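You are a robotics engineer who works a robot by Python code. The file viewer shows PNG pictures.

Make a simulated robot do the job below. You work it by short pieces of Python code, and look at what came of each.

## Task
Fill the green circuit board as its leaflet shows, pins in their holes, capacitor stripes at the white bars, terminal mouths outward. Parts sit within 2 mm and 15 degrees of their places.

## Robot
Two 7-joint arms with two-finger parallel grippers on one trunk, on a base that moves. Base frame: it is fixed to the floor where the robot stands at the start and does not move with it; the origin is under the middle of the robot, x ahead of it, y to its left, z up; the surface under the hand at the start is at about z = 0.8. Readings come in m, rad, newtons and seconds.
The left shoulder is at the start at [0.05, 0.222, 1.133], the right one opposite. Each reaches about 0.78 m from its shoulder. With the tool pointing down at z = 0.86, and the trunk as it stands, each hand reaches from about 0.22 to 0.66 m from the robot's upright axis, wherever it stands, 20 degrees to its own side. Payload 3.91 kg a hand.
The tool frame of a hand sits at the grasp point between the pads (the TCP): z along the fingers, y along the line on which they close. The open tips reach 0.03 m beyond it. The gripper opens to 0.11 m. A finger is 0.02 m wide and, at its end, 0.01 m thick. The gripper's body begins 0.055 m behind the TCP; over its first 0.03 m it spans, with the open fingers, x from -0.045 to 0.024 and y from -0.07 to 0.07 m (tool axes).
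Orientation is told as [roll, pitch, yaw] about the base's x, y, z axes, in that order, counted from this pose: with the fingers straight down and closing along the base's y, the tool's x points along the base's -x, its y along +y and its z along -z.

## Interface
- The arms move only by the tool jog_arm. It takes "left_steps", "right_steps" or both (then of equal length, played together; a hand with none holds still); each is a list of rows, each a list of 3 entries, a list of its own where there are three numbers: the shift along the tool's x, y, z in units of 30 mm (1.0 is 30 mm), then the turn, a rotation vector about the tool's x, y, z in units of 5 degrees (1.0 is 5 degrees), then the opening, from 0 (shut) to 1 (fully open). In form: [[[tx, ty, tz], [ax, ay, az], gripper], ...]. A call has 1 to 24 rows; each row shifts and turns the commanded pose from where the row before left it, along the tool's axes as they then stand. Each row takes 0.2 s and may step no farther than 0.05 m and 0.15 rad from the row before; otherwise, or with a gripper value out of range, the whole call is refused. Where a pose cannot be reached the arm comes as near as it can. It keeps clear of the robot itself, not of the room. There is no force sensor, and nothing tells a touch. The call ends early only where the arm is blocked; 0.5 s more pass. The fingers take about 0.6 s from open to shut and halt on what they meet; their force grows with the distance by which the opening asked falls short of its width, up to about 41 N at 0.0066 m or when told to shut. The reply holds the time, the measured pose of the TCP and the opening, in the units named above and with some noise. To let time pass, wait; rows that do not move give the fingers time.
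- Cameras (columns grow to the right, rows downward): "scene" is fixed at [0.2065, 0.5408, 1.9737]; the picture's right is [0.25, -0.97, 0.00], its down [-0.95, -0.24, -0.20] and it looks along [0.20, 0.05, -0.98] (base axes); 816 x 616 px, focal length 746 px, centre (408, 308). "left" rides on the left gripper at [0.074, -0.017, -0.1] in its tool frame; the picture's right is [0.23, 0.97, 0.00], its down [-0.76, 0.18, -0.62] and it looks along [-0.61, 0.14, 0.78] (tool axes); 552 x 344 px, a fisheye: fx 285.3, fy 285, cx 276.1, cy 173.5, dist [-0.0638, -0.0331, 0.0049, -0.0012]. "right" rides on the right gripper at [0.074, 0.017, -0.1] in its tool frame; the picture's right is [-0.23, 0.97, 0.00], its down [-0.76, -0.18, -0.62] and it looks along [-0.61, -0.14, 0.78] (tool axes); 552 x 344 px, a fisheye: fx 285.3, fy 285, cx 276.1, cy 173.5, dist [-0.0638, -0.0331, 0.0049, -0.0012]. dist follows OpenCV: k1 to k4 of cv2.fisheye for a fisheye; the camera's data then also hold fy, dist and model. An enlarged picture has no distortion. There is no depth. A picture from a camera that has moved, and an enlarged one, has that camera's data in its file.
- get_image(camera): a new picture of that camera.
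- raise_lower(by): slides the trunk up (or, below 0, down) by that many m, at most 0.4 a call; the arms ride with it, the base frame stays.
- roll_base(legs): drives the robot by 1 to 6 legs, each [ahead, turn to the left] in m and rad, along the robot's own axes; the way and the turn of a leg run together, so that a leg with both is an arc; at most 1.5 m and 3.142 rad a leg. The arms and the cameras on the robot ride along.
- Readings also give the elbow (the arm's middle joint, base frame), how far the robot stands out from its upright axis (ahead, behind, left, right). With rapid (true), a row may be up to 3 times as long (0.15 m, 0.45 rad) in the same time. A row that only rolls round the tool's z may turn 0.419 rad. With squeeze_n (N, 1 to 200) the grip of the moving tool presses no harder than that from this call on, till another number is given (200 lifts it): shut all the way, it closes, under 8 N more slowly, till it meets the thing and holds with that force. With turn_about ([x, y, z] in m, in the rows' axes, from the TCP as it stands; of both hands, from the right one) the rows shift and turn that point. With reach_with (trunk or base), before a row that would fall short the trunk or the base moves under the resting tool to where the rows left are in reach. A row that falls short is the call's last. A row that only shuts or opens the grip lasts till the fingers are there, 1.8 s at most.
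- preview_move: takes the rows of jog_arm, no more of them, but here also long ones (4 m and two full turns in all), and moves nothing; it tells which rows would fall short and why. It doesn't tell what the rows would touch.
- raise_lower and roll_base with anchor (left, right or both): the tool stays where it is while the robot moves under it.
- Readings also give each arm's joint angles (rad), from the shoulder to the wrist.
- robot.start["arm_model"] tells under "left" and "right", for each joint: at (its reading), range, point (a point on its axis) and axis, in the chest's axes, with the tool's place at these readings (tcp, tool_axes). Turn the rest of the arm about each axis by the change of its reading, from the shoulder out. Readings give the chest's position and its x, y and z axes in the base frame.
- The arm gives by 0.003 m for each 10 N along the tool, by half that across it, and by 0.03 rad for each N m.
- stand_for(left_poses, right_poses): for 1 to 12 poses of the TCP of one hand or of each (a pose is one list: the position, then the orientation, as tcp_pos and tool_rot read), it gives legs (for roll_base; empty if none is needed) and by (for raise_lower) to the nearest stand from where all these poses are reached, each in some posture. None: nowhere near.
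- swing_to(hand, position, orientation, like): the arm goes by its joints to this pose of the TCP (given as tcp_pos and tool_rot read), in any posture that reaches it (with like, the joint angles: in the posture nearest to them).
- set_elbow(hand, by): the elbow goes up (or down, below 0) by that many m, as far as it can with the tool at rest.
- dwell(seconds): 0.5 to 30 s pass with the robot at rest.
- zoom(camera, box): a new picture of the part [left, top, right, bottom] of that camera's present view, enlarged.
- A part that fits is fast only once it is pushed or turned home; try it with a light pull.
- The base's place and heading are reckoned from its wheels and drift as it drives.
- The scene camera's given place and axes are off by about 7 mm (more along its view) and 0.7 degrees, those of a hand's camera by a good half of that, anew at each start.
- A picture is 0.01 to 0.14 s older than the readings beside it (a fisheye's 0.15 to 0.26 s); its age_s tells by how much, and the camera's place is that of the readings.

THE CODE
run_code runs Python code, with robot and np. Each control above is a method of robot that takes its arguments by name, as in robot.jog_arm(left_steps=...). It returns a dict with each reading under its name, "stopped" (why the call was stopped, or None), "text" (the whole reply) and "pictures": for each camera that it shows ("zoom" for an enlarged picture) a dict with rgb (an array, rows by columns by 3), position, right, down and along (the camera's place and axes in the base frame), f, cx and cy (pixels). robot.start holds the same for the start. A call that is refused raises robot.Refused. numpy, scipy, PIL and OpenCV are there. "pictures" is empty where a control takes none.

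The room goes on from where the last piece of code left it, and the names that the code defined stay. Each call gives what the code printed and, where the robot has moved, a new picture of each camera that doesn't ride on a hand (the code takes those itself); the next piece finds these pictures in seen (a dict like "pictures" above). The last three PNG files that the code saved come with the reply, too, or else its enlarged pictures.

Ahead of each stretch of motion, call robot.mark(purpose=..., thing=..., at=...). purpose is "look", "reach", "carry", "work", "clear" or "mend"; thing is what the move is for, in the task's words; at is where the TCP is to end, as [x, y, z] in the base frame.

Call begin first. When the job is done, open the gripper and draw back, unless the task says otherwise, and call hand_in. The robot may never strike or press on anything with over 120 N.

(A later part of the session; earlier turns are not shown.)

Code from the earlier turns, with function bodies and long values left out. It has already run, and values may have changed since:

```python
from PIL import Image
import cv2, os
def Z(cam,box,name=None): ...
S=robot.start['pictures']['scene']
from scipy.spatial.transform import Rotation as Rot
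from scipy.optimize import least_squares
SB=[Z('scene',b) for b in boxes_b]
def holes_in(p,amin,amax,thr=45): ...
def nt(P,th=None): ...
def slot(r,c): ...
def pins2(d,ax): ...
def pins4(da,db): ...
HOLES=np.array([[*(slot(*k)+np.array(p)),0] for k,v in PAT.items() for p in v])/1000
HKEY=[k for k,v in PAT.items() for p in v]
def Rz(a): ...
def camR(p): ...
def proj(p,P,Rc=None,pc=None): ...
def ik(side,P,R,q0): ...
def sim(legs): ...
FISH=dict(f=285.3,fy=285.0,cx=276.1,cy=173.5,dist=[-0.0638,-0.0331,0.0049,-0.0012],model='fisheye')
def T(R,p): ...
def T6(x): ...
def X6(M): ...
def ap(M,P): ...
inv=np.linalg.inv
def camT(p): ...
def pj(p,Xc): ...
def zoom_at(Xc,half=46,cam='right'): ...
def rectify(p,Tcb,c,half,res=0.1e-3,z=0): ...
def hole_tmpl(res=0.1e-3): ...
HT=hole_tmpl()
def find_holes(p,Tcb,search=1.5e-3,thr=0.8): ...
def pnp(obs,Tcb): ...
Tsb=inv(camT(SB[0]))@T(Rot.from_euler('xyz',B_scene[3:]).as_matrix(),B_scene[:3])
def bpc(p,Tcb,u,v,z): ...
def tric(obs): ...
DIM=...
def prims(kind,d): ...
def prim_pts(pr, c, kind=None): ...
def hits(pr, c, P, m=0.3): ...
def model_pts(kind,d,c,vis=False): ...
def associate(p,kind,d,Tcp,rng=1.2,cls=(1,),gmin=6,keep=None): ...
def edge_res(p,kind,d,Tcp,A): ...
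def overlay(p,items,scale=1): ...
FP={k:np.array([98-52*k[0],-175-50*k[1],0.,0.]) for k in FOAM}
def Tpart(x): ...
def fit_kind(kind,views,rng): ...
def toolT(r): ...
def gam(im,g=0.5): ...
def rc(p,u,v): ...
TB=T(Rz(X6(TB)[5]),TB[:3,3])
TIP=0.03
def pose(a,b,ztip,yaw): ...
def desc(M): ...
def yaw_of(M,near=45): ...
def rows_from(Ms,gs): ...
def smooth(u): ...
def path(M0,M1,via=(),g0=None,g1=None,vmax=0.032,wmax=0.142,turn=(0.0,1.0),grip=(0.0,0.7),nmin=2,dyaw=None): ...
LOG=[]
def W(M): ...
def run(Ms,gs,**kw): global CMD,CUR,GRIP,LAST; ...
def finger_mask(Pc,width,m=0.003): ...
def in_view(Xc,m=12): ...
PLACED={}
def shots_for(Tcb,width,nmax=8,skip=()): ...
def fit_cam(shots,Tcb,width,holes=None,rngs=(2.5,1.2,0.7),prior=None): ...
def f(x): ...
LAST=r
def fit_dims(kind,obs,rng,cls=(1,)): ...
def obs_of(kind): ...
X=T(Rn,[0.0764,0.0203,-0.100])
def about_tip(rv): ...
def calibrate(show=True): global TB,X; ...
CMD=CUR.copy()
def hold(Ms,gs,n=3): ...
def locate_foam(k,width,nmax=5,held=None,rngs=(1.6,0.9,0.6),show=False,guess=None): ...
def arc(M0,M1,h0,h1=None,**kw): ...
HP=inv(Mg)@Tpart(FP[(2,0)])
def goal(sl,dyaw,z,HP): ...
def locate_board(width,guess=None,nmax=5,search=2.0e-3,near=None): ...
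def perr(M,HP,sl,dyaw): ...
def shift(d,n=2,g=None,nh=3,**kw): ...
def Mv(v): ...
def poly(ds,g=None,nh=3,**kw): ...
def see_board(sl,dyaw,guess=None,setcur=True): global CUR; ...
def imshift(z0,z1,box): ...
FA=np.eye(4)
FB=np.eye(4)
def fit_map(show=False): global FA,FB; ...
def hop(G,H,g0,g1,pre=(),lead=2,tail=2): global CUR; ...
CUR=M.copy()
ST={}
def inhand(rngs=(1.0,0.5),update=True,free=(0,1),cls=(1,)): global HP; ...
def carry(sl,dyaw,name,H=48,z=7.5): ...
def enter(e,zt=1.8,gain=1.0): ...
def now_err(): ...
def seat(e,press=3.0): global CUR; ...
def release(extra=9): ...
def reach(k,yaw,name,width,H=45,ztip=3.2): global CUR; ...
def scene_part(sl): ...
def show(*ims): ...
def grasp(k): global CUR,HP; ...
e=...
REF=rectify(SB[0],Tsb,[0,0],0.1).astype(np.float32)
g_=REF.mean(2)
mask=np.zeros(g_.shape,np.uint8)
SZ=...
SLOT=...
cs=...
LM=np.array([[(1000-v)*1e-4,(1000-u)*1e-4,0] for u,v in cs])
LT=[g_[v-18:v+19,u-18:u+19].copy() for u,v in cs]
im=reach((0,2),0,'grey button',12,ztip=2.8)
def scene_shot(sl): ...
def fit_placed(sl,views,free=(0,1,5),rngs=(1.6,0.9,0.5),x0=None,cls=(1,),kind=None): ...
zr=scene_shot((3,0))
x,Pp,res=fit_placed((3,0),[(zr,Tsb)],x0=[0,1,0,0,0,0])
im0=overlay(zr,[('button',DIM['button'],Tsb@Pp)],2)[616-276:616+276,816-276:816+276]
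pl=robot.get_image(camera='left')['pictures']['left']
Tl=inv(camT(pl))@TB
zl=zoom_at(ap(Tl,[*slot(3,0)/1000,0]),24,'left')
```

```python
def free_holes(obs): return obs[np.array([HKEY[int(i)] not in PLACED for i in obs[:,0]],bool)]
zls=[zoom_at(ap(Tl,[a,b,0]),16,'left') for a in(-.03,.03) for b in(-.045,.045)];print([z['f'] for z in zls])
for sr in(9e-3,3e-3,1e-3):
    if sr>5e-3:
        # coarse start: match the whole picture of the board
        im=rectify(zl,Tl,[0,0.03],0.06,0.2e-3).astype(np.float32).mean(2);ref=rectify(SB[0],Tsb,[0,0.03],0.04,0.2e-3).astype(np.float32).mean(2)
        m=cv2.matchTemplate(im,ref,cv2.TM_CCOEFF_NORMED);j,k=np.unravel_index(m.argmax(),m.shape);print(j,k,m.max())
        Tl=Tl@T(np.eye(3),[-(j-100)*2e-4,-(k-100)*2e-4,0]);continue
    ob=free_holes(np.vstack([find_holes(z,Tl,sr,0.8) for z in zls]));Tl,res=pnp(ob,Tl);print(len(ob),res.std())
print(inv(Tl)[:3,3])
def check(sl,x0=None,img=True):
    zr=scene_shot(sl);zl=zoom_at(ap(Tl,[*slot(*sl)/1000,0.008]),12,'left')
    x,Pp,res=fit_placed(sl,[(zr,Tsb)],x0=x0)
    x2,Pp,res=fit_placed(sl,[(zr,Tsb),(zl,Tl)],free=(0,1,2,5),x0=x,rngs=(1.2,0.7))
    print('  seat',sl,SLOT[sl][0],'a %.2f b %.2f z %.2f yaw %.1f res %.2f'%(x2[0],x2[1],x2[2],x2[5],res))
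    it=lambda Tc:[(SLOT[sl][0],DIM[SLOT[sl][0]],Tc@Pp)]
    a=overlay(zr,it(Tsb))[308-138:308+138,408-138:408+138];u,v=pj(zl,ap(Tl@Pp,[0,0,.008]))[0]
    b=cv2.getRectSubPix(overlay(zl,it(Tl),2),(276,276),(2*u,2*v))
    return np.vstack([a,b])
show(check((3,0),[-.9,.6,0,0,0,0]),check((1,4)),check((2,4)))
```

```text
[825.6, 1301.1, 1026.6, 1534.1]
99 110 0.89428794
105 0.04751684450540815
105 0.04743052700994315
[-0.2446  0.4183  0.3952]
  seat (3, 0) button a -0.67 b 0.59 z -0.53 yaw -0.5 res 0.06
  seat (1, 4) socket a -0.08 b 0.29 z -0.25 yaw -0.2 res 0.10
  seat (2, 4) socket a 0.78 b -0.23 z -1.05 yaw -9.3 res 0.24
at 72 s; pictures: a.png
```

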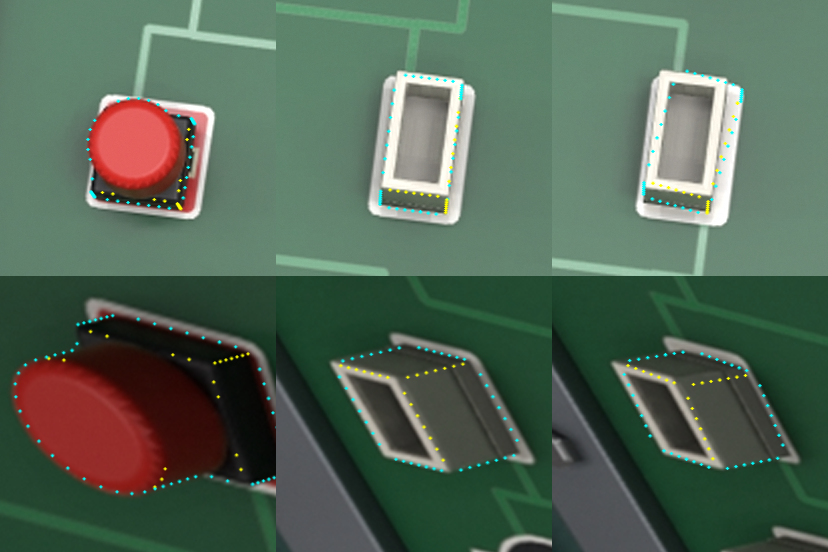

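```python
def placed_block(Tcb,P):
    "sight lines to board points P that pass a part already placed"
    c=inv(Tcb)[:3,3]*1000;out=np.zeros(len(P),bool)
    for sl,(kd,dy) in PLACED.items():
        Ti=inv(Tpart([*slot(*sl),0,np.radians(dy)]));cl=ap(Ti,c/1000)*1000;Pl=ap(Ti,P)*1000
        near=np.linalg.norm(Pl[:,:2],axis=1)<55
        if near.any():
            for pr in prims(kd,DIM[kd]): out[near]|=hits(pr,cl,Pl[near],1.6)
    return out
PTS=np.vstack([HOLES,LM]);TPL=[HT]*len(HOLES)+LT
def find_pts(p,Tcb,ids,search,thr=0.85):
    out=[];uv=pj(p,ap(Tcb,PTS));h,w=p['rgb'].shape[:2]
    for i in ids:
        u,v=uv[i]
        if not(25<u<w-25 and 25<v<h-25): continue
        im=rectify(p,Tcb,PTS[i],1.8e-3+search).astype(np.float32).mean(2)
        m=cv2.matchTemplate(im,TPL[i],cv2.TM_CCOEFF_NORMED);j,k=np.unravel_index(m.argmax(),m.shape)
        if m.max()<thr or j in(0,m.shape[0]-1) or k in(0,m.shape[1]-1): continue
        dj=(m[j-1,k]-m[j+1,k])/(2*(m[j-1,k]-2*m[j,k]+m[j+1,k]));dk=(m[j,k-1]-m[j,k+1])/(2*(m[j,k-1]-2*m[j,k]+m[j,k+1]))
        c=(m.shape[0]-1)/2;Xc=ap(Tcb,PTS[i]-np.array([j+dj-c,k+dk-c,0])*1e-4);out.append((i,Xc[0]/Xc[2],Xc[1]/Xc[2],m.max()))
    return np.array(out).reshape(-1,4)
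def locate_board(width,guess=None,nmax=5,search=2.6e-3):
    G=CUR if guess is None else guess;Tc=inv(G@X);Xc=ap(Tc,PTS)
    free=np.r_[[k not in PLACED for k in HKEY],np.ones(len(LM),bool)]&~placed_block(Tc,PTS)
    vis=free&in_view(Xc,6)&~finger_mask(Xc,width,0.002);ids=np.where(free&in_view(Xc,0))[0]
    uv=pj(FISH,Xc);left=set(np.where(vis)[0]);shots=[]
    while left and len(shots)<nmax:
        L=np.array(sorted(left));best=None
        for i in L:
            grp=L[(abs(uv[L]-uv[i]).max(1)<70)];c=(uv[grp].max(0)+uv[grp].min(0))/2;grp=L[abs(uv[L]-c).max(1)<44]
            if best is None or len(grp)>len(best[1]): best=(c,grp)
        if len(best[1])==0: break
        c=np.clip(best[0],[52,52],[500,292]);shots.append(Z('right',[int(c[0]-52),int(c[1]-52),int(c[0]+52),int(c[1]+52)]));left-=set(best[1])
    M=G.copy()
    for sr in(search,0.6e-3):
        Tc=inv(M@X);obs=np.vstack([np.zeros((0,4))]+[find_pts(z,Tc,ids,sr) for z in shots]);P=PTS[obs[:,0].astype(int)];wt=np.where(obs[:,0]<50,1,0.6)[:,None]
        def f(x):
            Mn=M@about_tip(x[3:])@T(np.eye(3),x[:3]);Xh=ap(inv(Mn@X),P)
            return np.r_[(wt*(Xh[:,:2]/Xh[:,2:]-obs[:,1:3])*Xh[:,2:]*1000).ravel(),(ap(Mn,[0,0,TIP])-ap(G,[0,0,TIP]))*1000*0.02,np.degrees(Rot.from_matrix(Mn[:3,:3]@G[:3,:3].T).as_rotvec())*0.08]
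        s=least_squares(f,np.zeros(6),loss='soft_l1',f_scale=0.05,x_scale=[1e-3]*3+[1e-2]*3);M=M@about_tip(s.x[3:])@T(np.eye(3),s.x[:3])
    n=len(set(obs[:,0]));print('  board fit',desc(M),'res %.3f pts %d (holes %d)'%(s.fun[:-6].std() if n else -1,n,len(set(obs[obs[:,0]<50,0]))))
    if n<5: raise RuntimeError('too few landmarks')
    return M,shots,obs
_fit_map=fit_map
def local_fix(G):
    "what is left of the command-to-pose offset near this goal"
    D=[L for L in LOG if 'vis' in L and not L.get('press')];r=np.array([ap(L['vis'],[0,0,TIP])-ap(FA@L['cmd']@FB,[0,0,TIP]) for L in D])
    w=np.array([np.exp(-.5*(np.linalg.norm((L['vis'][:2,3]-G[:2,3]))/0.07)**2-.5*((yaw_of(L['vis'])-yaw_of(G))/70)**2) for L in D])*(np.linalg.norm(r,axis=1)<.003)
    key=[tuple((L['cmd'][:2,3]/0.02).round()) for L in D];w=w/np.array([key.count(k) for k in key])
    return (w@r)/(w.sum()+0.7)
_hop=hop
def hop(G,H,g0,g1,**kw):
    global CUR
    fit_map();d=local_fix(G);r=_hop(T(G[:3,:3],G[:3,3]-d),H,g0,g1,**kw);CUR=T(CUR[:3,:3],CUR[:3,3]+d);return r
_grasp=grasp
def grasp(k):
    global HP
    zpre=(inv(CUR)@Tpart(FP[k]))[2,3];_grasp(k);dz=(zpre-HP[2,3])/2
    v=HP[:3,3]-X[:3,3];HP[0,3]+=dz*v[0]/v[2];HP[2,3]+=dz
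def seat(e,press=2.5):
    robot.mark(purpose='work',thing=ST['name'],at=W(goal(ST['sl'],ST['dyaw'],0,HP)))
    d=-np.array(e[:2])*0.5;d=np.where(abs(d)>0.22,d,0)
    poly([[*d,-e[2]],[*d,-e[2]-press],[*d,-e[2]-press],[*d,-e[2]-1.0]],nh=2)
    M,e,a=see_board(ST['sl'],ST['dyaw'],guess=goal(ST['sl'],ST['dyaw'],0,HP),setcur=False);LOG[-1]['press']=True
    return e
def put(sl,name,H=48):
    "carry, line up, enter, press flush; returns True if all went as expected"
    dyaw=SLOT[sl][1];ST['im']=carry(sl,dyaw,name,H=H,z=8.3)
    if np.linalg.norm(HP[:3,3]-ST['HP0'][:3,3])>1.3e-3: print('part moved in the hand');return False
    e=now_err()
    if abs(e[:2]).max()>1.6 or e[2]<5.2:
        poly([[-e[0],-e[1],7-e[2]]]);M,e,a=see_board(sl,dyaw)
    e=enter(e,gain=0.9)
    if e[2]>2.9 or abs(e[:2]).max()>1.25: print('pins may not be in');return False
    e=seat(e)
    return abs(e[2])<1.0 and abs(e[:2]).max()<1.35
grasp((0,2));ok=put((3,1),'grey button');print(ok)
ims=[ST['im'][:,552:]]
if ok:
    release();ims.append(reach((2,4),0,'grey button',12,ztip=2.8));ims.append(check((3,1)))
show(*ims)
```

```text
t=73.5 n=3 read tip 100.27 -275.81 2.90  rpy -0.06 -0.40 0.07 | read-cmd [2.4 0.2 0.9] w 11.0 
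  foam fit tip 98.56 -275.58 3.44  rpy 0.16 -0.56 0.09 res 0.09 n 215 parts 6
  in hand [ 0.6   0.   33.43]
t=77.4 n=19 read tip -51.83 34.84 10.70  rpy -0.00 -0.69 0.01 | read-cmd [ 0.6 -0.9 -0.6] w 11.0 
  in-hand fit: shift [-0.08 -0.1   0.  ] res 0.07 n 32
  board fit tip -50.60 36.68 11.45  rpy 0.16 -0.67 -0.12 res 0.031 pts 27 (holes 15)
  PART off a -0.15 b -0.41 z 8.15  tilt 0.16 -0.11 yaw -0.21
t=78.7 n=6 read tip -50.69 38.03 3.70  rpy -0.00 -0.69 0.01 | read-cmd [ 1.7  1.9 -1.3] w 11.0 
  board fit tip -50.54 37.45 5.15  rpy 0.12 -0.69 -0.06 res 0.032 pts 30 (holes 15)
  PART off a -0.09 b 0.36 z 1.85  tilt 0.12 -0.13 yaw -0.15
t=80.0 n=6 read tip -52.20 36.99 1.40  rpy -0.00 -0.69 0.01 | read-cmd [ 0.2  0.9 -0.7] w 11.0 
  board fit tip -50.52 37.38 2.91  rpy 0.18 -0.70 -0.05 res 0.031 pts 30 (holes 15)
  PART off a -0.07 b 0.29 z -0.39  tilt 0.18 -0.14 yaw -0.14
True
t=81.0 n=1 read tip -52.12 36.88 1.40  rpy -0.00 -0.69 0.01 | read-cmd [ 0.3  0.8 -0.7] w 20.1 
t=85.5 n=22 read tip -4.82 -375.29 1.50  rpy 0.11 -0.23 0.18 | read-cmd [ 0.9  0.3 -0.3] w 20.1 
  foam fit tip -5.72 -374.46 3.20  rpy 0.26 -0.44 0.15 res 0.07 n 269 parts 6
  seat (3, 1) button a -0.32 b 0.28 z -0.88 yaw -0.6 res 0.12
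at 86 s; pictures: scene, a.png
```

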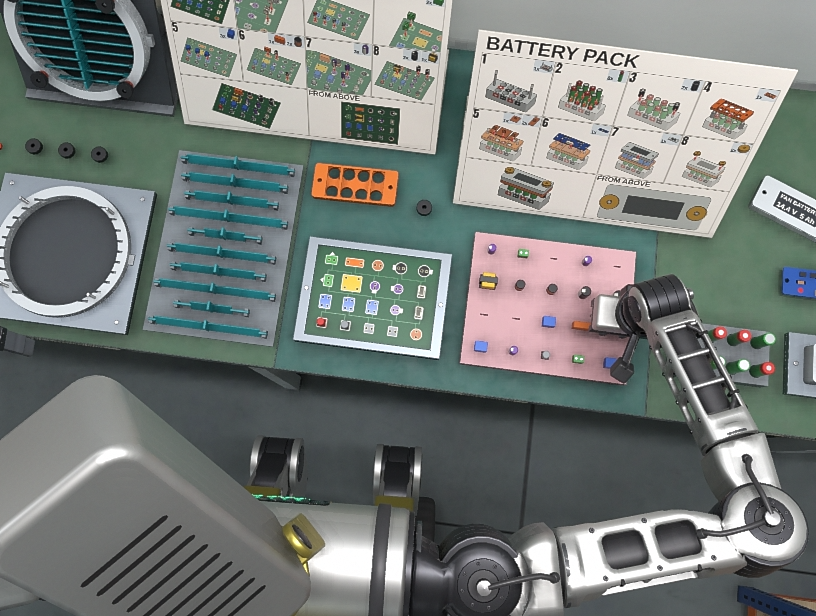

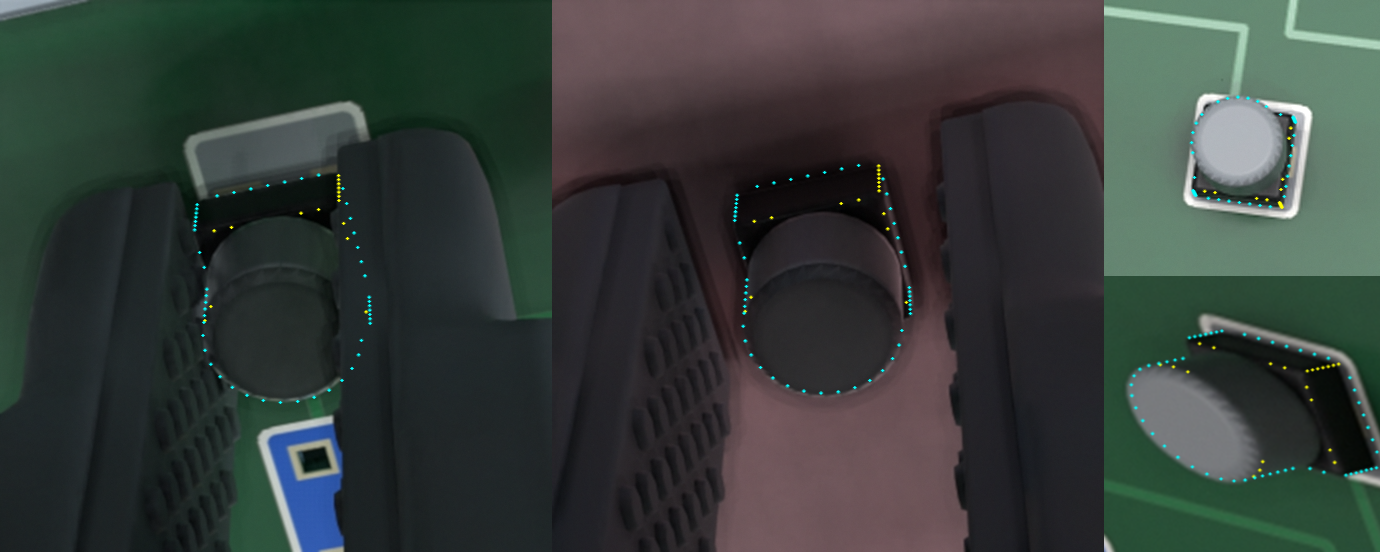

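```python
def fit_map(show=False):
    global FA,FB
    D=[L for L in LOG if 'vis' in L and np.linalg.norm(L['vis'][:3,3]-L['cmd'][:3,3])<0.006 and not L.get('press')]
    key=[tuple((L['cmd'][:2,3]/0.02).round()) for L in D];wt=np.array([1/np.sqrt(key.count(k)) for k in key])
    mk=lambda x:(T6(x[:6]),T(np.eye(3),[x[6],x[7],0])@about_tip(x[8:11]))
    def f(x):
        A,B=mk(x);rs=[x/np.array([.005,.005,.005,.01,.01,.006,.001,.001,.01,.01,.01])]
        for L,w in zip(D,wt):
            P=A@L['cmd']@B;rs+=[w*(ap(P,[0,0,TIP])-ap(L['vis'],[0,0,TIP]))/0.0005,w*Rot.from_matrix(P[:3,:3]@L['vis'][:3,:3].T).as_rotvec()/0.003]
        return np.concatenate(rs)
    s=least_squares(f,np.zeros(11),x_scale=1e-3);FA,FB=mk(s.x)
    if show: print('map',(s.x*1000).round(2),'rms',s.fun[11:].reshape(-1,6).std(0).round(2))
fit_map(True)
def relocate_left():
    global Tl
    zs=[zoom_at(ap(Tl,[a,b,0]),16,'left') for a in(-.03,.03) for b in(-.045,.045)]
    ids=np.where(np.r_[[k not in PLACED for k in HKEY],np.ones(len(LM),bool)]&~placed_block(Tl,PTS))[0]
    for sr in(4e-3,1e-3):
        ob=np.vstack([np.zeros((0,4))]+[find_pts(z,Tl,ids,sr,0.82) for z in zs]);P=PTS[ob[:,0].astype(int)]
        if len(ob)<8: print('left: few points');return
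        def f(x):
            Xh=ap(Tl@T6(x),P);return np.r_[((Xh[:,:2]/Xh[:,2:]-ob[:,1:3])*Xh[:,2:]*1000).ravel(),x[3:]*50,x[:3]*20]
        s=least_squares(f,np.zeros(6),loss='soft_l1',f_scale=0.07,x_scale=[1e-3]*3+[1e-2]*3);Tl=Tl@T6(s.x)
_check=check
def check(sl,x0=None): relocate_left();return _check(sl,x0)
def cycle(k,sl,name,nxt,H=48):
    grasp(k);ok=put(sl,name,H=H);print(ok);ims=[ST['im'][:,552:]]
    if ok:
        e=now_err();release()
        if nxt: ims.append(reach(*nxt[0],**nxt[1]));ims.append(check(sl))
    show(*ims);return ok
cycle((2,4),(3,2),'grey button',(((3,2),0,'grey button',12),dict(ztip=2.8)))
```

```text
map [ 1.52  0.01  0.5  -2.06 -6.15 -5.56 -0.36  0.75 -4.47 -1.22 -5.97] rms [0.36 0.66 0.6  0.35 0.68 0.44]
t=87.1 n=1 read tip -4.93 -375.30 1.50  rpy 0.11 0.17 0.13 | read-cmd [ 0.8  0.3 -0.3] w 11.1 
  foam fit tip -5.79 -374.54 3.12  rpy 0.33 -0.06 0.14 res 0.07 n 235 parts 6
  in hand [ 0.21  0.   33.11]
t=91.3 n=20 read tip -51.29 0.39 11.00  rpy -0.11 -0.06 0.18 | read-cmd [ 1.3  1.5 -0.3] w 11.0 
  in-hand fit: shift [-0.2  -0.11  0.  ] res 0.07 n 33
  board fit tip -50.94 0.50 11.91  rpy -0.03 -0.15 -0.14 res 0.032 pts 33 (holes 19)
  PART off a 0.08 b 0.38 z 8.76  tilt -0.03 -0.09 yaw -0.28
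t=92.6 n=6 read tip -52.61 0.23 3.70  rpy -0.11 -0.06 0.07 | read-cmd [ 0.1  1.7 -0.6] w 11.0 
  board fit tip -51.05 0.25 4.40  rpy -0.08 -0.06 -0.17 res 0.030 pts 30 (holes 18)
  PART off a -0.04 b 0.13 z 1.25  tilt -0.08 0.00 yaw -0.31
t=93.9 n=6 read tip -52.24 -0.61 1.60  rpy -0.11 -0.17 0.07 | read-cmd [ 0.5  0.9 -0.5] w 11.0 
  board fit tip -50.78 -0.52 2.44  rpy -0.00 -0.15 -0.17 res 0.035 pts 29 (holes 17)
  PART off a 0.24 b -0.63 z -0.72  tilt -0.00 -0.09 yaw -0.31
True
t=94.5 n=1 read tip -52.31 -0.71 1.50  rpy -0.11 -0.06 0.07 | read-cmd [ 0.4  0.8 -0.6] w 20.1 
t=98.0 n=17 read tip -59.05 -276.33 2.70  rpy -0.11 -0.06 0.18 | read-cmd [-0.7 -0.1  0.6] w 20.1 
  foam fit tip -57.51 -275.51 3.29  rpy 0.01 0.01 0.05 res 0.07 n 213 parts 5
  seat (3, 2) button a 0.05 b -0.73 z -0.21 yaw -0.8 res 0.08
at 98 s; pictures: scene, a.png
```

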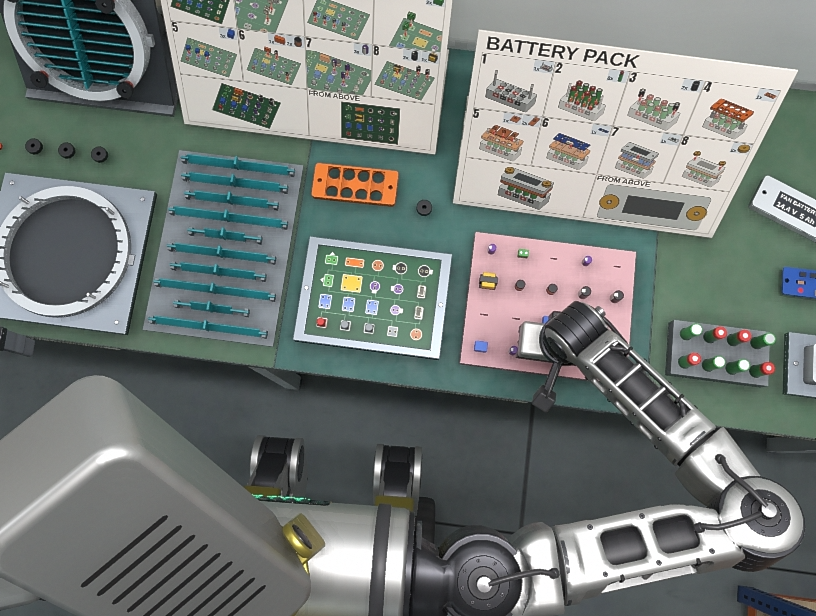

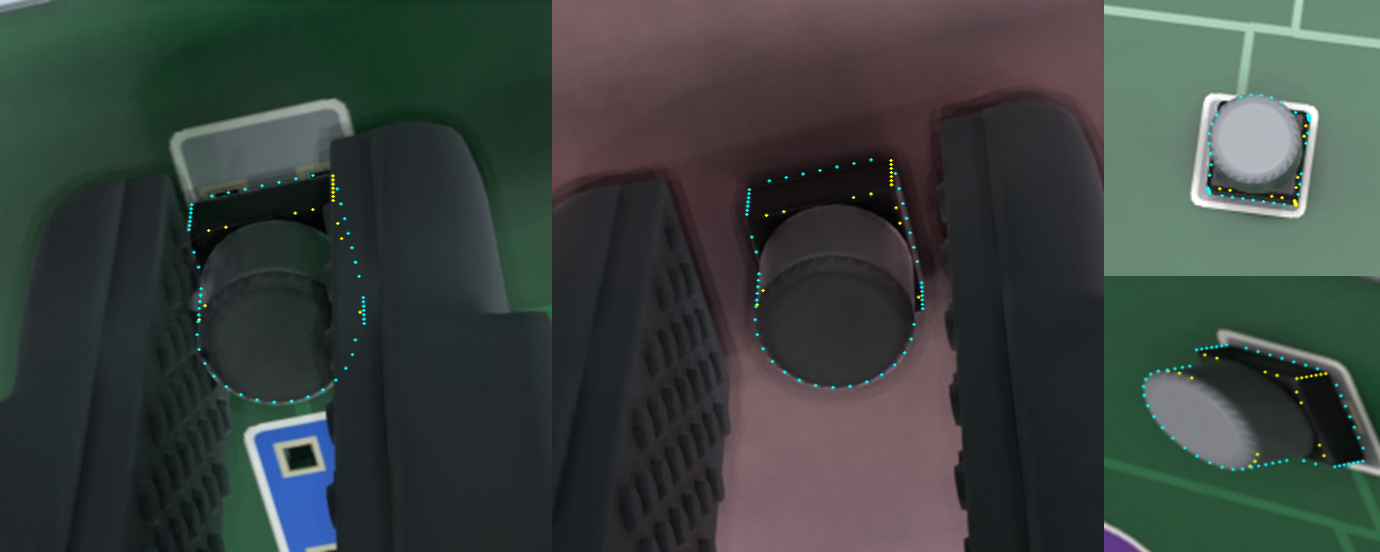

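```python
cycle((3,2),(3,3),'grey button',(((0,1),-90,'terminal',11),dict(ztip=3.2)))
print(LAST['right_joint angles'],LAST['right_elbow'])
```

```text
t=99.8 n=1 read tip -58.99 -276.33 2.80  rpy -0.11 -0.17 0.18 | read-cmd [-0.7 -0.1  0.7] w 11.0 
  foam fit tip -57.48 -275.38 3.49  rpy -0.00 -0.02 0.04 res 0.07 n 181 parts 5
  in hand [ 0.52  0.   33.49]
t=103.2 n=16 read tip -52.92 -37.26 10.30  rpy -0.11 0.23 -0.10 | read-cmd [-1.   0.9 -1. ] w 10.9 
  in-hand fit: shift [-0.1  -0.08  0.  ] res 0.08 n 33
  board fit tip -51.00 -37.04 11.70  rpy 0.21 0.34 -0.24 res 0.034 pts 42 (holes 22)
  PART off a -0.50 b -0.11 z 8.32  tilt 0.21 0.36 yaw -0.28
t=104.5 n=6 read tip -50.76 -36.79 4.80  rpy -0.11 0.23 -0.10 | read-cmd [0.7 1.3 0. ] w 10.9 
  board fit tip -50.29 -36.90 6.31  rpy 0.13 0.26 -0.24 res 0.036 pts 36 (holes 22)
  PART off a 0.22 b 0.02 z 2.93  tilt 0.13 0.28 yaw -0.28
pins may not be in
False
[1.576, 0.592, -1.897, 2.035, 1.429, -1.281, 1.529] [0.4034, 0.357, 1.129]
at 105 s; pictures: scene, a.png
```

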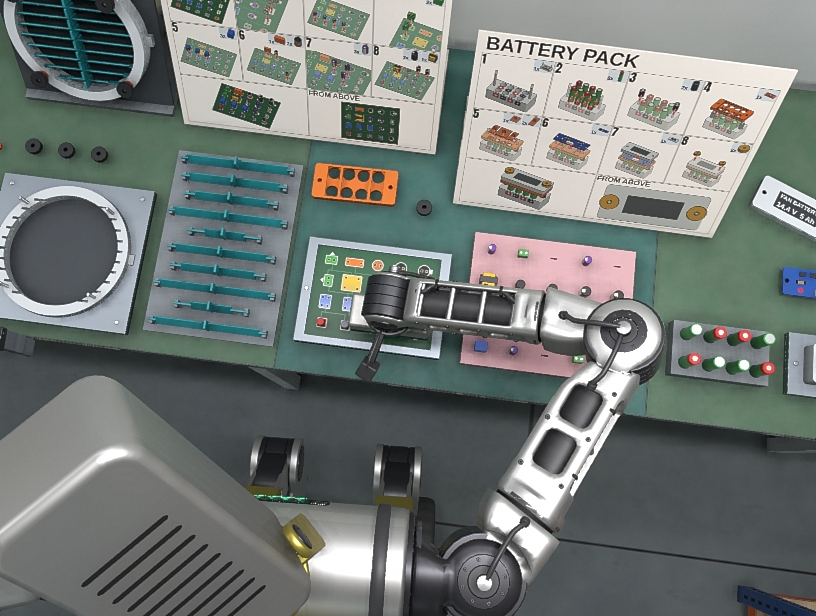

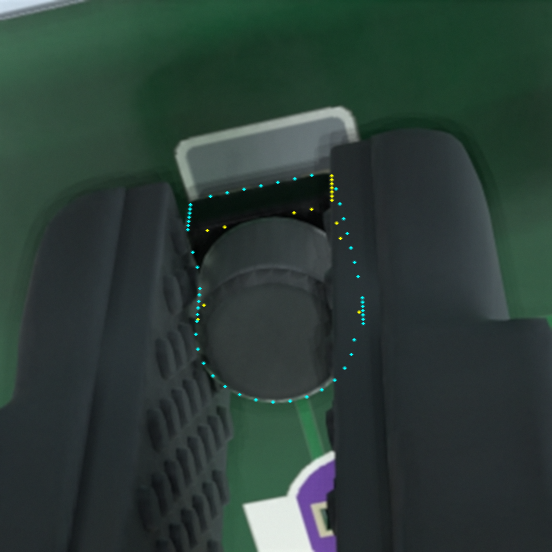

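```python
e=now_err();e=seat(e,press=1.2)
def finish(nxt):
    sl=ST['sl'];release();ims=[reach(*nxt[0],**nxt[1]),check(sl)];show(*ims)
if abs(e[2])<1.0:
    finish((((0,1),-90,'terminal',11),dict(ztip=3.2)));print(LAST['right_joint angles'],LAST['right_elbow'])
```

```text
t=105.8 n=6 read tip -51.09 -38.06 1.60  rpy -0.11 0.23 -0.10 | read-cmd [0.4 0.  0.8] w 10.9 
  board fit tip -50.26 -36.92 2.73  rpy 0.09 0.22 -0.24 res 0.033 pts 36 (holes 22)
  PART off a 0.25 b 0.00 z -0.66  tilt 0.09 0.23 yaw -0.27
t=106.4 n=1 read tip -51.08 -38.89 1.00  rpy -0.17 0.23 -0.10 | read-cmd [ 0.4 -0.8  0.2] w 20.0 
t=110.3 n=19 read tip 98.23 -223.41 2.00  rpy -0.29 0.00 -89.89 | read-cmd [1.3 0.9 0.3] w 20.0 
  foam fit tip 97.89 -224.59 3.89  rpy -0.22 -0.02 -90.03 res 0.08 n 246 parts 6
  seat (3, 3) button a -0.06 b -0.06 z -0.21 yaw -0.8 res 0.12
[1.564, 0.867, -1.873, 1.478, 1.597, -1.269, 2.244] [0.3645, 0.2841, 1.1258]
at 110 s; pictures: scene, a.png
```

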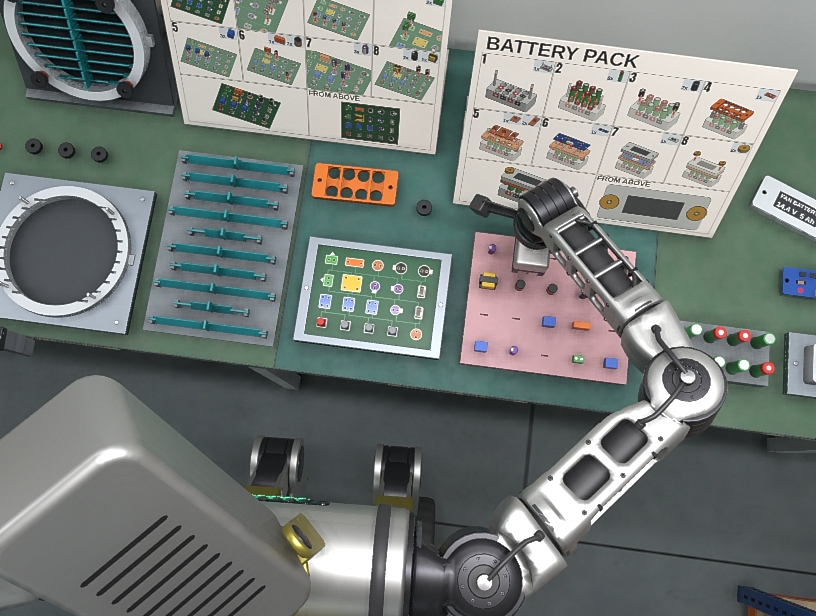

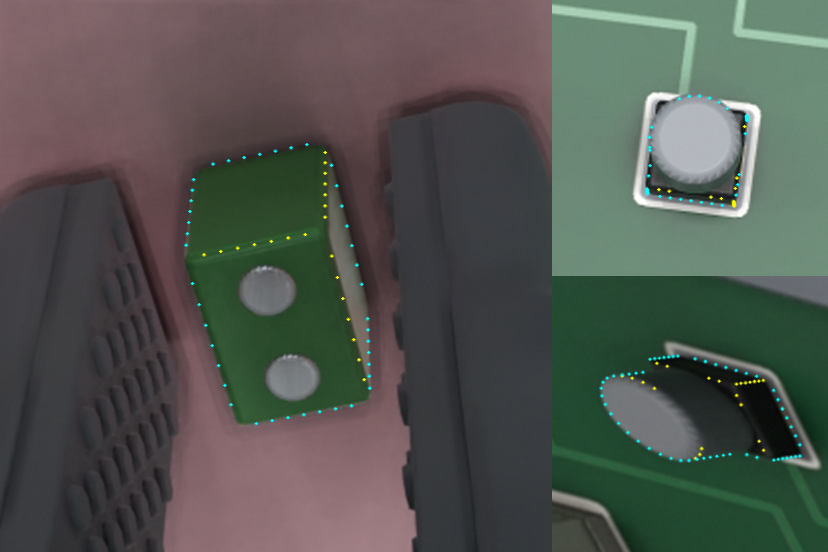

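```python
def put(sl,name,H=48):
    dyaw=SLOT[sl][1];ST['im']=carry(sl,dyaw,name,H=H,z=8.3)
    if np.linalg.norm(HP[:3,3]-ST['HP0'][:3,3])>1.3e-3: print('part moved in the hand');return False
    e=now_err()
    if abs(e[:2]).max()>1.7 or e[2]<5.2:
        poly([[-e[0],-e[1],7-e[2]]]);M,e,a=see_board(sl,dyaw)
    e=enter(e,zt=1.6,gain=0.9)
    if e[2]>(3.2 if abs(e[:2]).max()<0.6 else 2.7) or abs(e[:2]).max()>1.25: print('pins may not be in');return False
    e=seat(e,press=2.5 if e[2]<2.6 else 1.5)
    return -1.2<e[2]<0.7 and abs(e[:2]).max()<1.35
cycle((0,1),(0,0),'terminal',(((3,3),90,'terminal',11),dict(ztip=3.2)))
print(LAST['right_joint angles'],LAST['right_elbow'])
```

```text
t=111.3 n=1 read tip 98.22 -223.51 2.00  rpy -0.29 0.00 -89.89 | read-cmd [1.3 0.8 0.3] w 10.0 
  foam fit tip 97.88 -224.62 3.52  rpy -0.26 0.01 -90.04 res 0.09 n 219 parts 6
  in hand [-0.38  0.   33.52]
t=116.5 n=24 read tip 50.86 72.22 11.10  rpy -0.23 0.11 89.91 | read-cmd [ 1.  -1.  -0.2] w 10.0 
  in-hand fit: shift [-0.04  0.09  0.  ] res 0.12 n 25
  board fit tip 52.03 73.31 12.84  rpy -0.03 0.28 89.82 res 0.046 pts 28 (holes 17)
  PART off a 0.95 b -0.19 z 9.13  tilt -0.27 -0.03 yaw -0.18
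t=118.3 n=6 read tip 49.69 72.54 3.60  rpy -0.23 0.11 89.91 | read-cmd [ 0.7 -0.9 -0.2] w 10.0 
  board fit tip 51.22 73.27 3.90  rpy -0.06 0.28 89.81 res 0.042 pts 28 (holes 17)
  PART off a 0.14 b -0.23 z 0.19  tilt -0.26 -0.06 yaw -0.19
t=119.6 n=6 read tip 50.03 73.91 3.30  rpy -0.23 0.11 89.91 | read-cmd [1.  0.4 0.7] w 10.0 
  board fit tip 51.47 73.98 3.89  rpy 0.02 0.23 89.77 res 0.044 pts 28 (holes 17)
  PART off a 0.38 b 0.49 z 0.18  tilt -0.22 0.02 yaw -0.23
True
t=120.2 n=1 read tip 49.63 73.86 2.20  rpy -0.23 0.11 89.91 | read-cmd [ 0.6  0.4 -0.4] w 18.7 
t=124.7 n=22 read tip -57.41 -325.67 1.50  rpy -0.34 0.11 89.91 | read-cmd [-0.1  0.  -0.7] w 20.0 
  foam fit tip -58.35 -324.33 2.85  rpy 0.07 0.11 89.94 res 0.09 n 258 parts 6
  seat (0, 0) term a -0.07 b 0.96 z 0.03 yaw 1.4 res 0.10
[1.576, 1.506, -1.918, 2.051, 1.405, -1.265, -0.934] [0.2132, 0.1773, 1.1263]
at 125 s; pictures: scene, a.png
```

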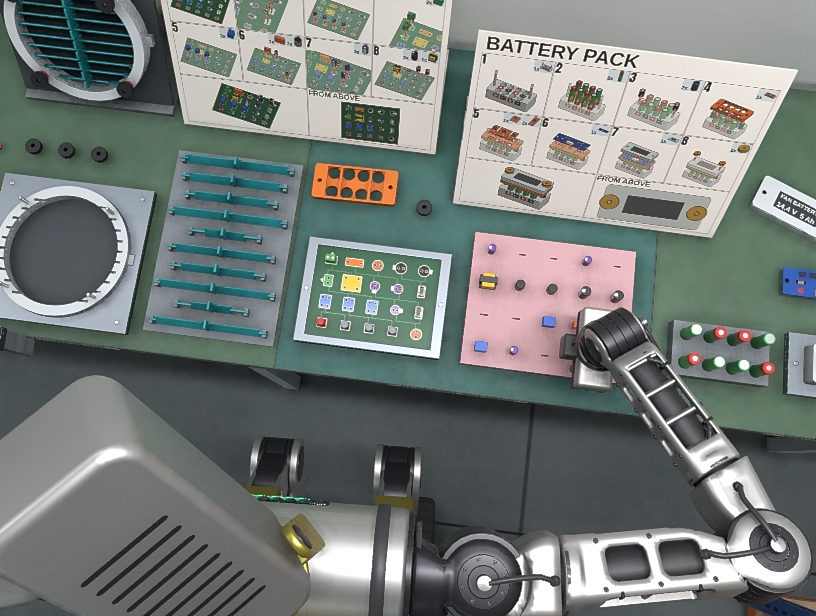

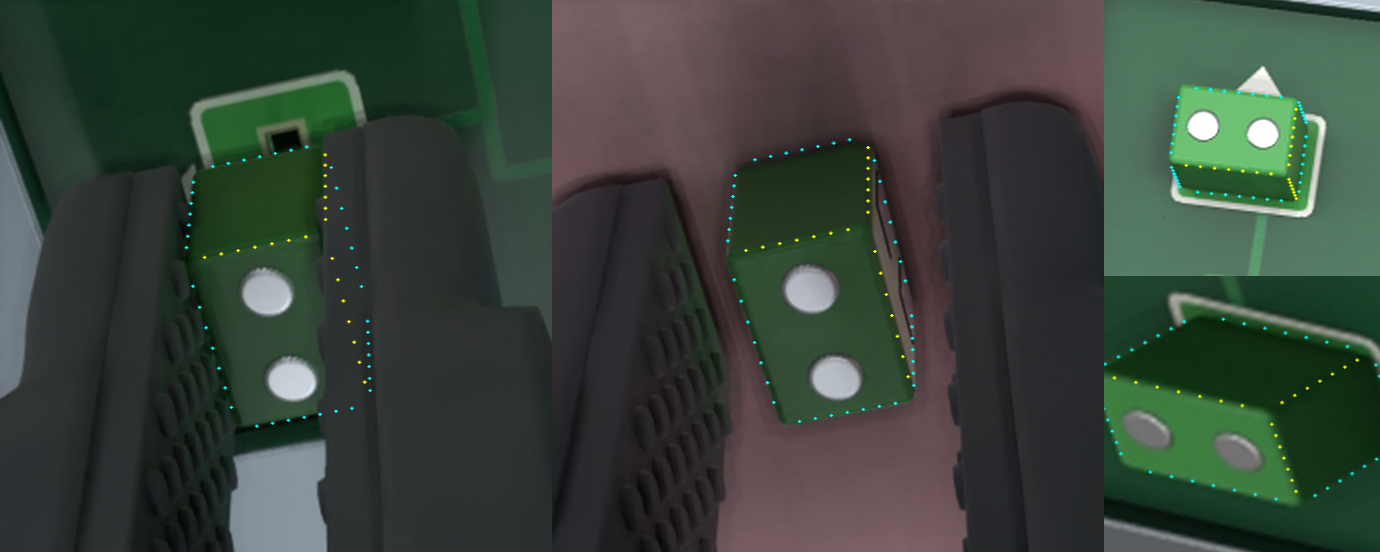

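```python
cycle((3,3),(1,0),'terminal',(((3,0),90,'relay',15),dict(ztip=3.2)))
```

```text
t=125.7 n=1 read tip -57.31 -325.68 1.60  rpy -0.34 0.11 89.85 | read-cmd [ 0.   0.  -0.6] w 9.8 
  foam fit tip -58.21 -324.19 3.10  rpy 0.05 0.06 89.91 res 0.10 n 223 parts 6
  in hand [ 0.81  0.   33.1 ]
t=130.0 n=21 read tip 15.00 73.61 8.90  rpy -0.29 0.00 0.18 | read-cmd [-0.6  0.5 -1.9] w 9.8 
  in-hand fit: shift [ 0.56 -0.07  0.  ] res 0.24 n 26
  board fit tip 17.25 73.62 10.74  rpy -0.05 0.05 -0.01 res 0.033 pts 62 (holes 29)
  PART off a -1.20 b -0.46 z 7.76  tilt -0.05 -0.01 yaw -0.01
t=131.3 n=6 read tip 17.92 73.76 8.70  rpy -0.17 0.00 0.18 | read-cmd [1.3 0.2 4.1] w 9.8 
  board fit tip 18.12 73.19 12.12  rpy 4.88 -1.21 1.39 res 0.177 pts 13 (holes 9)
  PART off a -0.26 b -0.66 z 9.12  tilt 4.88 -1.26 yaw 1.38
pins may not be in
False
at 131 s; pictures: scene, a.png
```

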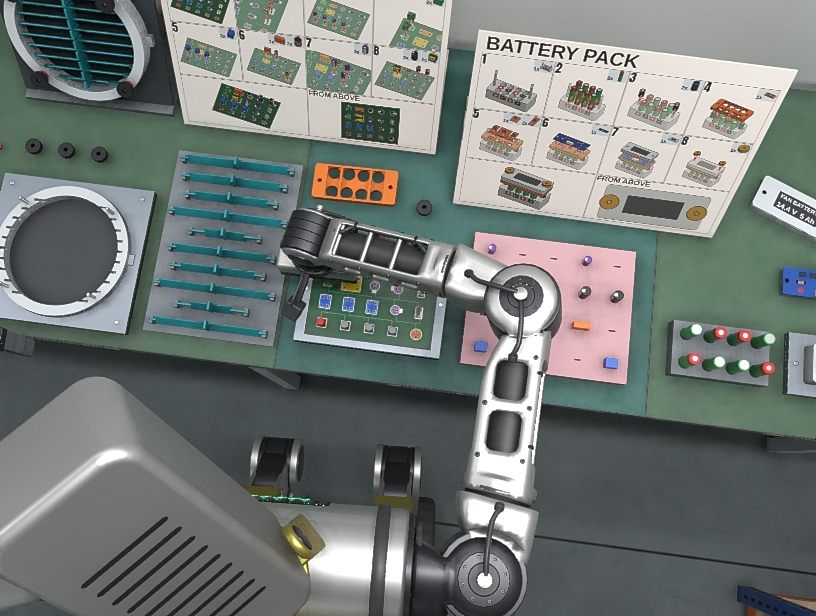

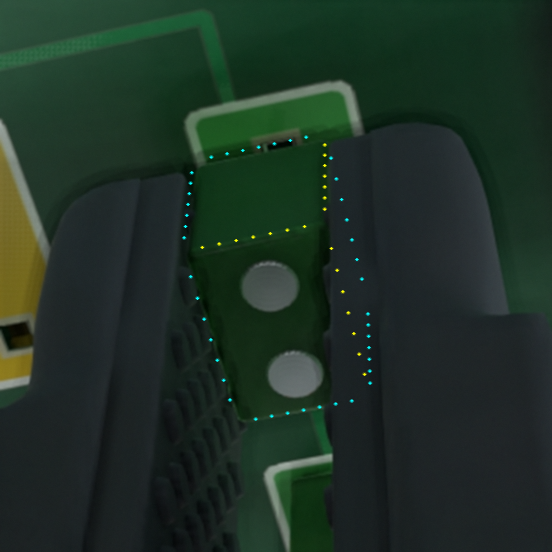

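```python
HP=ST['HP0'].copy();LOG[-1]['press']=True
G=goal((1,0),-90,5.5,HP);G[0,3]+=0.0008
M,e,a=see_board((1,0),-90,guess=G);LOG[-1].pop('vis')
z=inhand(rngs=(0.5,0.35),update=False)
print(z['cy'],ST['z']['cy'],ST['zg']['cy'])
show(gam(z['rgb'],.6),overlay(z,[('term',DIM['term'],inv(X)@HP)]),overlay(ST['z'],[('term',DIM['term'],inv(X)@HP)]))
print(desc(FA@CMD@FB))
```

```text
board fit tip 19.07 73.47 9.02  rpy -0.03 -0.01 -0.03 res 0.030 pts 62 (holes 30)
  PART off a 1.26 b -0.53 z 5.92  tilt -0.03 -0.07 yaw -0.03
  in-hand fit: shift [0.17 0.14 0.  ] res 0.06 n 25
507.8 507.8 507.8
tip 18.95 74.27 5.21  rpy 0.00 0.06 0.00
at 131 s; pictures: a.png
```

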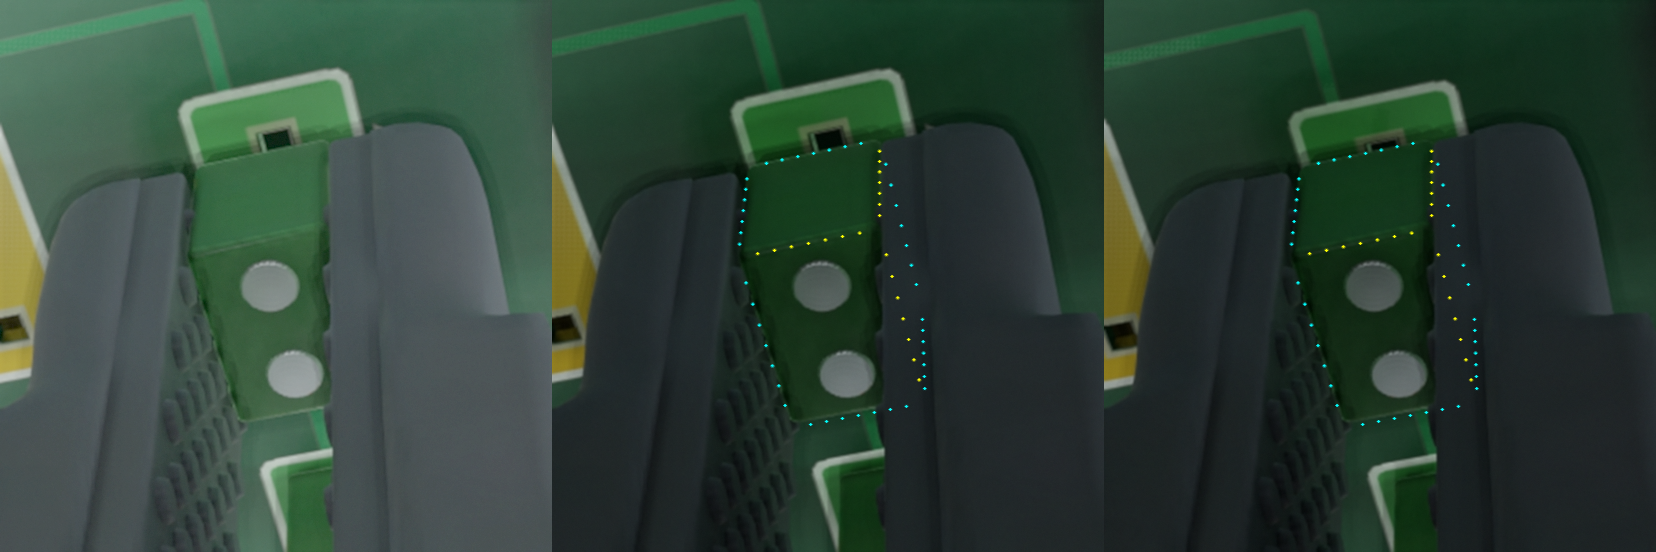

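```python
HP[0,3]+=0.00015;HP[1,3]+=0.0001
robot.mark(purpose='mend',thing='terminal',at=W(goal((1,0),-90,0,HP)))
CUR=T(CUR[:3,:3],CUR[:3,3]-[0,0,0.004])
poly([[0,0,3],[-0.2,0.1,5.4],[-1.0,0.35,5.6]])
M,e,a=see_board((1,0),-90)
def enter(e,zt=1.6,gain=0.85):
    global CUR
    d=-np.array(e[:2])*gain;d=np.where(abs(d)>0.15,d,0);dz=zt-e[2];z1=min(0,7.4-e[2])
    poly([[d[0],d[1],z1],[d[0],d[1],z1+(dz-z1)*.35],[d[0],d[1],z1+(dz-z1)*.75],[d[0],d[1],dz]])
    rd=inv(TB)@toolT(LAST);gap=(rd[2,3]-CMD[2,3])*1000;G=CUR.copy()
    if gap>2.2: G[2,3]+=(gap+0.3)/1000;print('  held up by',round(gap,1))
    M,e,a=see_board(ST['sl'],ST['dyaw'],guess=G)
    if gap>2.2: LOG[-1]['press']=True
    return e
_inhand=inhand
def inhand(rngs=(0.55,0.35),update=True,**kw): return _inhand(rngs=rngs,update=update,**kw)
if abs(e[:2]).max()<0.9:
    e=enter(e)
    if e[2]<3:
        e=seat(e)
        if abs(e[2])<1: finish((((3,0),90,'relay',15),dict(ztip=3.2)))
```

```text
t=132.6 n=6 read tip 15.32 72.87 8.50  rpy -0.29 0.00 0.18 | read-cmd [-0.4 -1.  -1.7] w 9.8 
  board fit tip 17.88 73.41 10.46  rpy -0.02 0.04 0.01 res 0.031 pts 62 (holes 29)
  PART off a -0.08 b -0.49 z 7.36  tilt -0.02 -0.02 yaw 0.01
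t=134.1 n=7 read tip 16.75 73.02 4.50  rpy -0.29 0.00 0.18 | read-cmd [ 1.1 -1.3  0. ] w 9.8 
  board fit tip 18.19 73.85 5.72  rpy -0.04 0.01 0.24 res 0.031 pts 63 (holes 30)
  PART off a 0.23 b -0.06 z 2.62  tilt -0.04 -0.05 yaw 0.24
t=135.4 n=6 read tip 17.13 74.85 2.20  rpy -0.17 0.00 0.18 | read-cmd [1.5 0.5 1.4] w 9.8 
  board fit tip 18.11 74.75 3.55  rpy 0.00 0.05 0.22 res 0.046 pts 64 (holes 31)
  PART off a 0.15 b 0.85 z 0.46  tilt 0.00 -0.01 yaw 0.22
t=136.0 n=1 read tip 16.18 74.35 1.50  rpy -0.17 0.00 0.18 | read-cmd [0.6 0.  0.7] w 19.0 
t=139.9 n=19 read tip -58.58 -176.29 2.20  rpy -0.29 -0.11 90.08 | read-cmd [-0.7 -0.6 -0.3] w 24.1 
  foam fit tip -58.36 -175.56 3.53  rpy 0.02 -0.07 90.07 res 0.07 n 239 parts 6
  seat (1, 0) term a 0.39 b 0.75 z -0.23 yaw -0.2 res 0.12
at 140 s; pictures: scene, a.png
```

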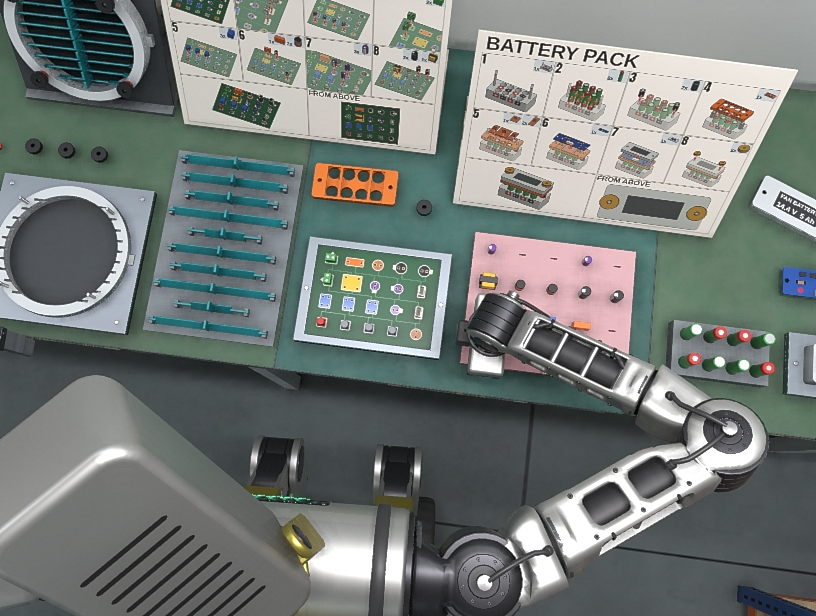

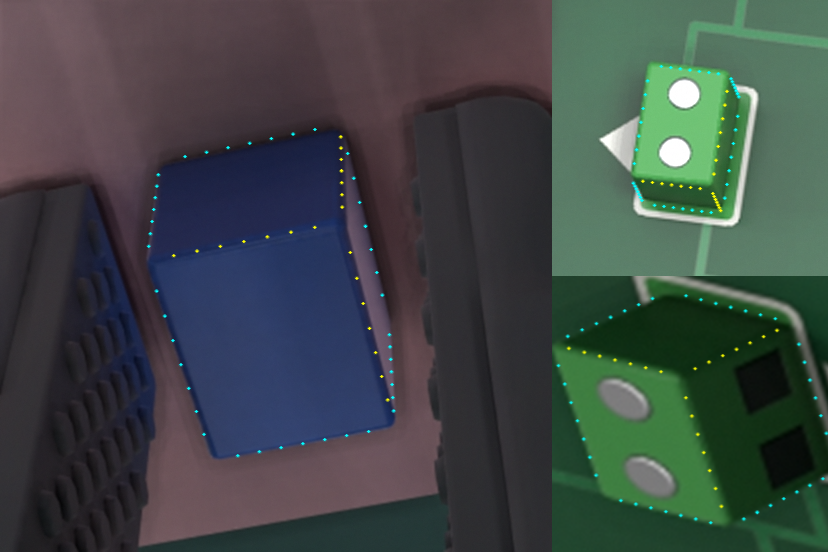

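```python
def put(sl,name,H=48):
    dyaw=SLOT[sl][1];ST['im']=carry(sl,dyaw,name,H=H,z=8.8)
    if np.linalg.norm(HP[:3,3]-ST['HP0'][:3,3])>0.45e-3: print('part moved in the hand?');return False
    e=now_err()
    if abs(e[:2]).max()>1.35 or e[2]<6.6:
        poly([[-e[0]*.9,-e[1]*.9,7.6-e[2]]]);M,e,a=see_board(sl,dyaw)
    e=enter(e)
    if e[2]>3.6 or abs(e[:2]).max()>1.3: print('pins may not be in');return False
    e=seat(e,press=2.5)
    return -1.2<e[2]<0.8 and abs(e[:2]).max()<1.35
cycle((3,0),(2,0),'relay',(((2,2),90,'relay',15),dict(ztip=3.2)))
```

```text
t=140.8 n=1 read tip -58.48 -176.30 2.40  rpy -0.29 -0.11 90.08 | read-cmd [-0.6 -0.6 -0.1] w 14.0 
  foam fit tip -58.37 -175.64 3.71  rpy -0.04 -0.09 90.09 res 0.07 n 206 parts 6
  in hand [-0.63  0.   33.71]
t=144.7 n=19 read tip -19.78 73.01 11.30  rpy -0.06 -0.17 0.13 | read-cmd [-0.  -0.1 -0.9] w 14.0 
  in-hand fit: shift [-0.14  0.07  0.  ] res 0.08 n 26
  board fit tip -17.37 73.27 12.52  rpy 0.06 -0.21 0.16 res 0.030 pts 53 (holes 23)
  PART off a 0.35 b -0.65 z 8.90  tilt 0.06 -0.12 yaw 0.16
t=146.2 n=7 read tip -18.43 73.47 5.80  rpy -0.06 -0.17 0.13 | read-cmd [ 1.7 -0.2  0.9] w 14.0 
  board fit tip -17.88 73.85 6.07  rpy 0.06 -0.21 0.24 res 0.029 pts 51 (holes 22)
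  PART off a -0.16 b -0.07 z 2.45  tilt 0.06 -0.13 yaw 0.24
t=147.5 n=6 read tip -18.53 72.85 3.60  rpy -0.11 -0.29 0.13 | read-cmd [ 1.6 -0.8  2.2] w 14.0 
  board fit tip -18.03 73.79 3.60  rpy 0.07 -0.28 0.21 res 0.027 pts 48 (holes 20)
  PART off a -0.29 b -0.13 z -0.02  tilt 0.07 -0.19 yaw 0.21
True
t=148.1 n=1 read tip -19.46 73.55 2.00  rpy -0.11 -0.29 0.13 | read-cmd [ 0.7 -0.1  0.6] w 23.1 
t=152.0 n=19 read tip -4.74 -276.62 1.60  rpy -0.17 -0.17 90.08 | read-cmd [ 0.6 -1.1 -0.4] w 24.3 
  foam fit tip -6.23 -275.47 3.23  rpy 0.17 -0.00 90.03 res 0.05 n 199 parts 5
  seat (2, 0) relay a -0.18 b -0.50 z -0.70 yaw 0.7 res 0.16
at 152 s; pictures: scene, a.png
```

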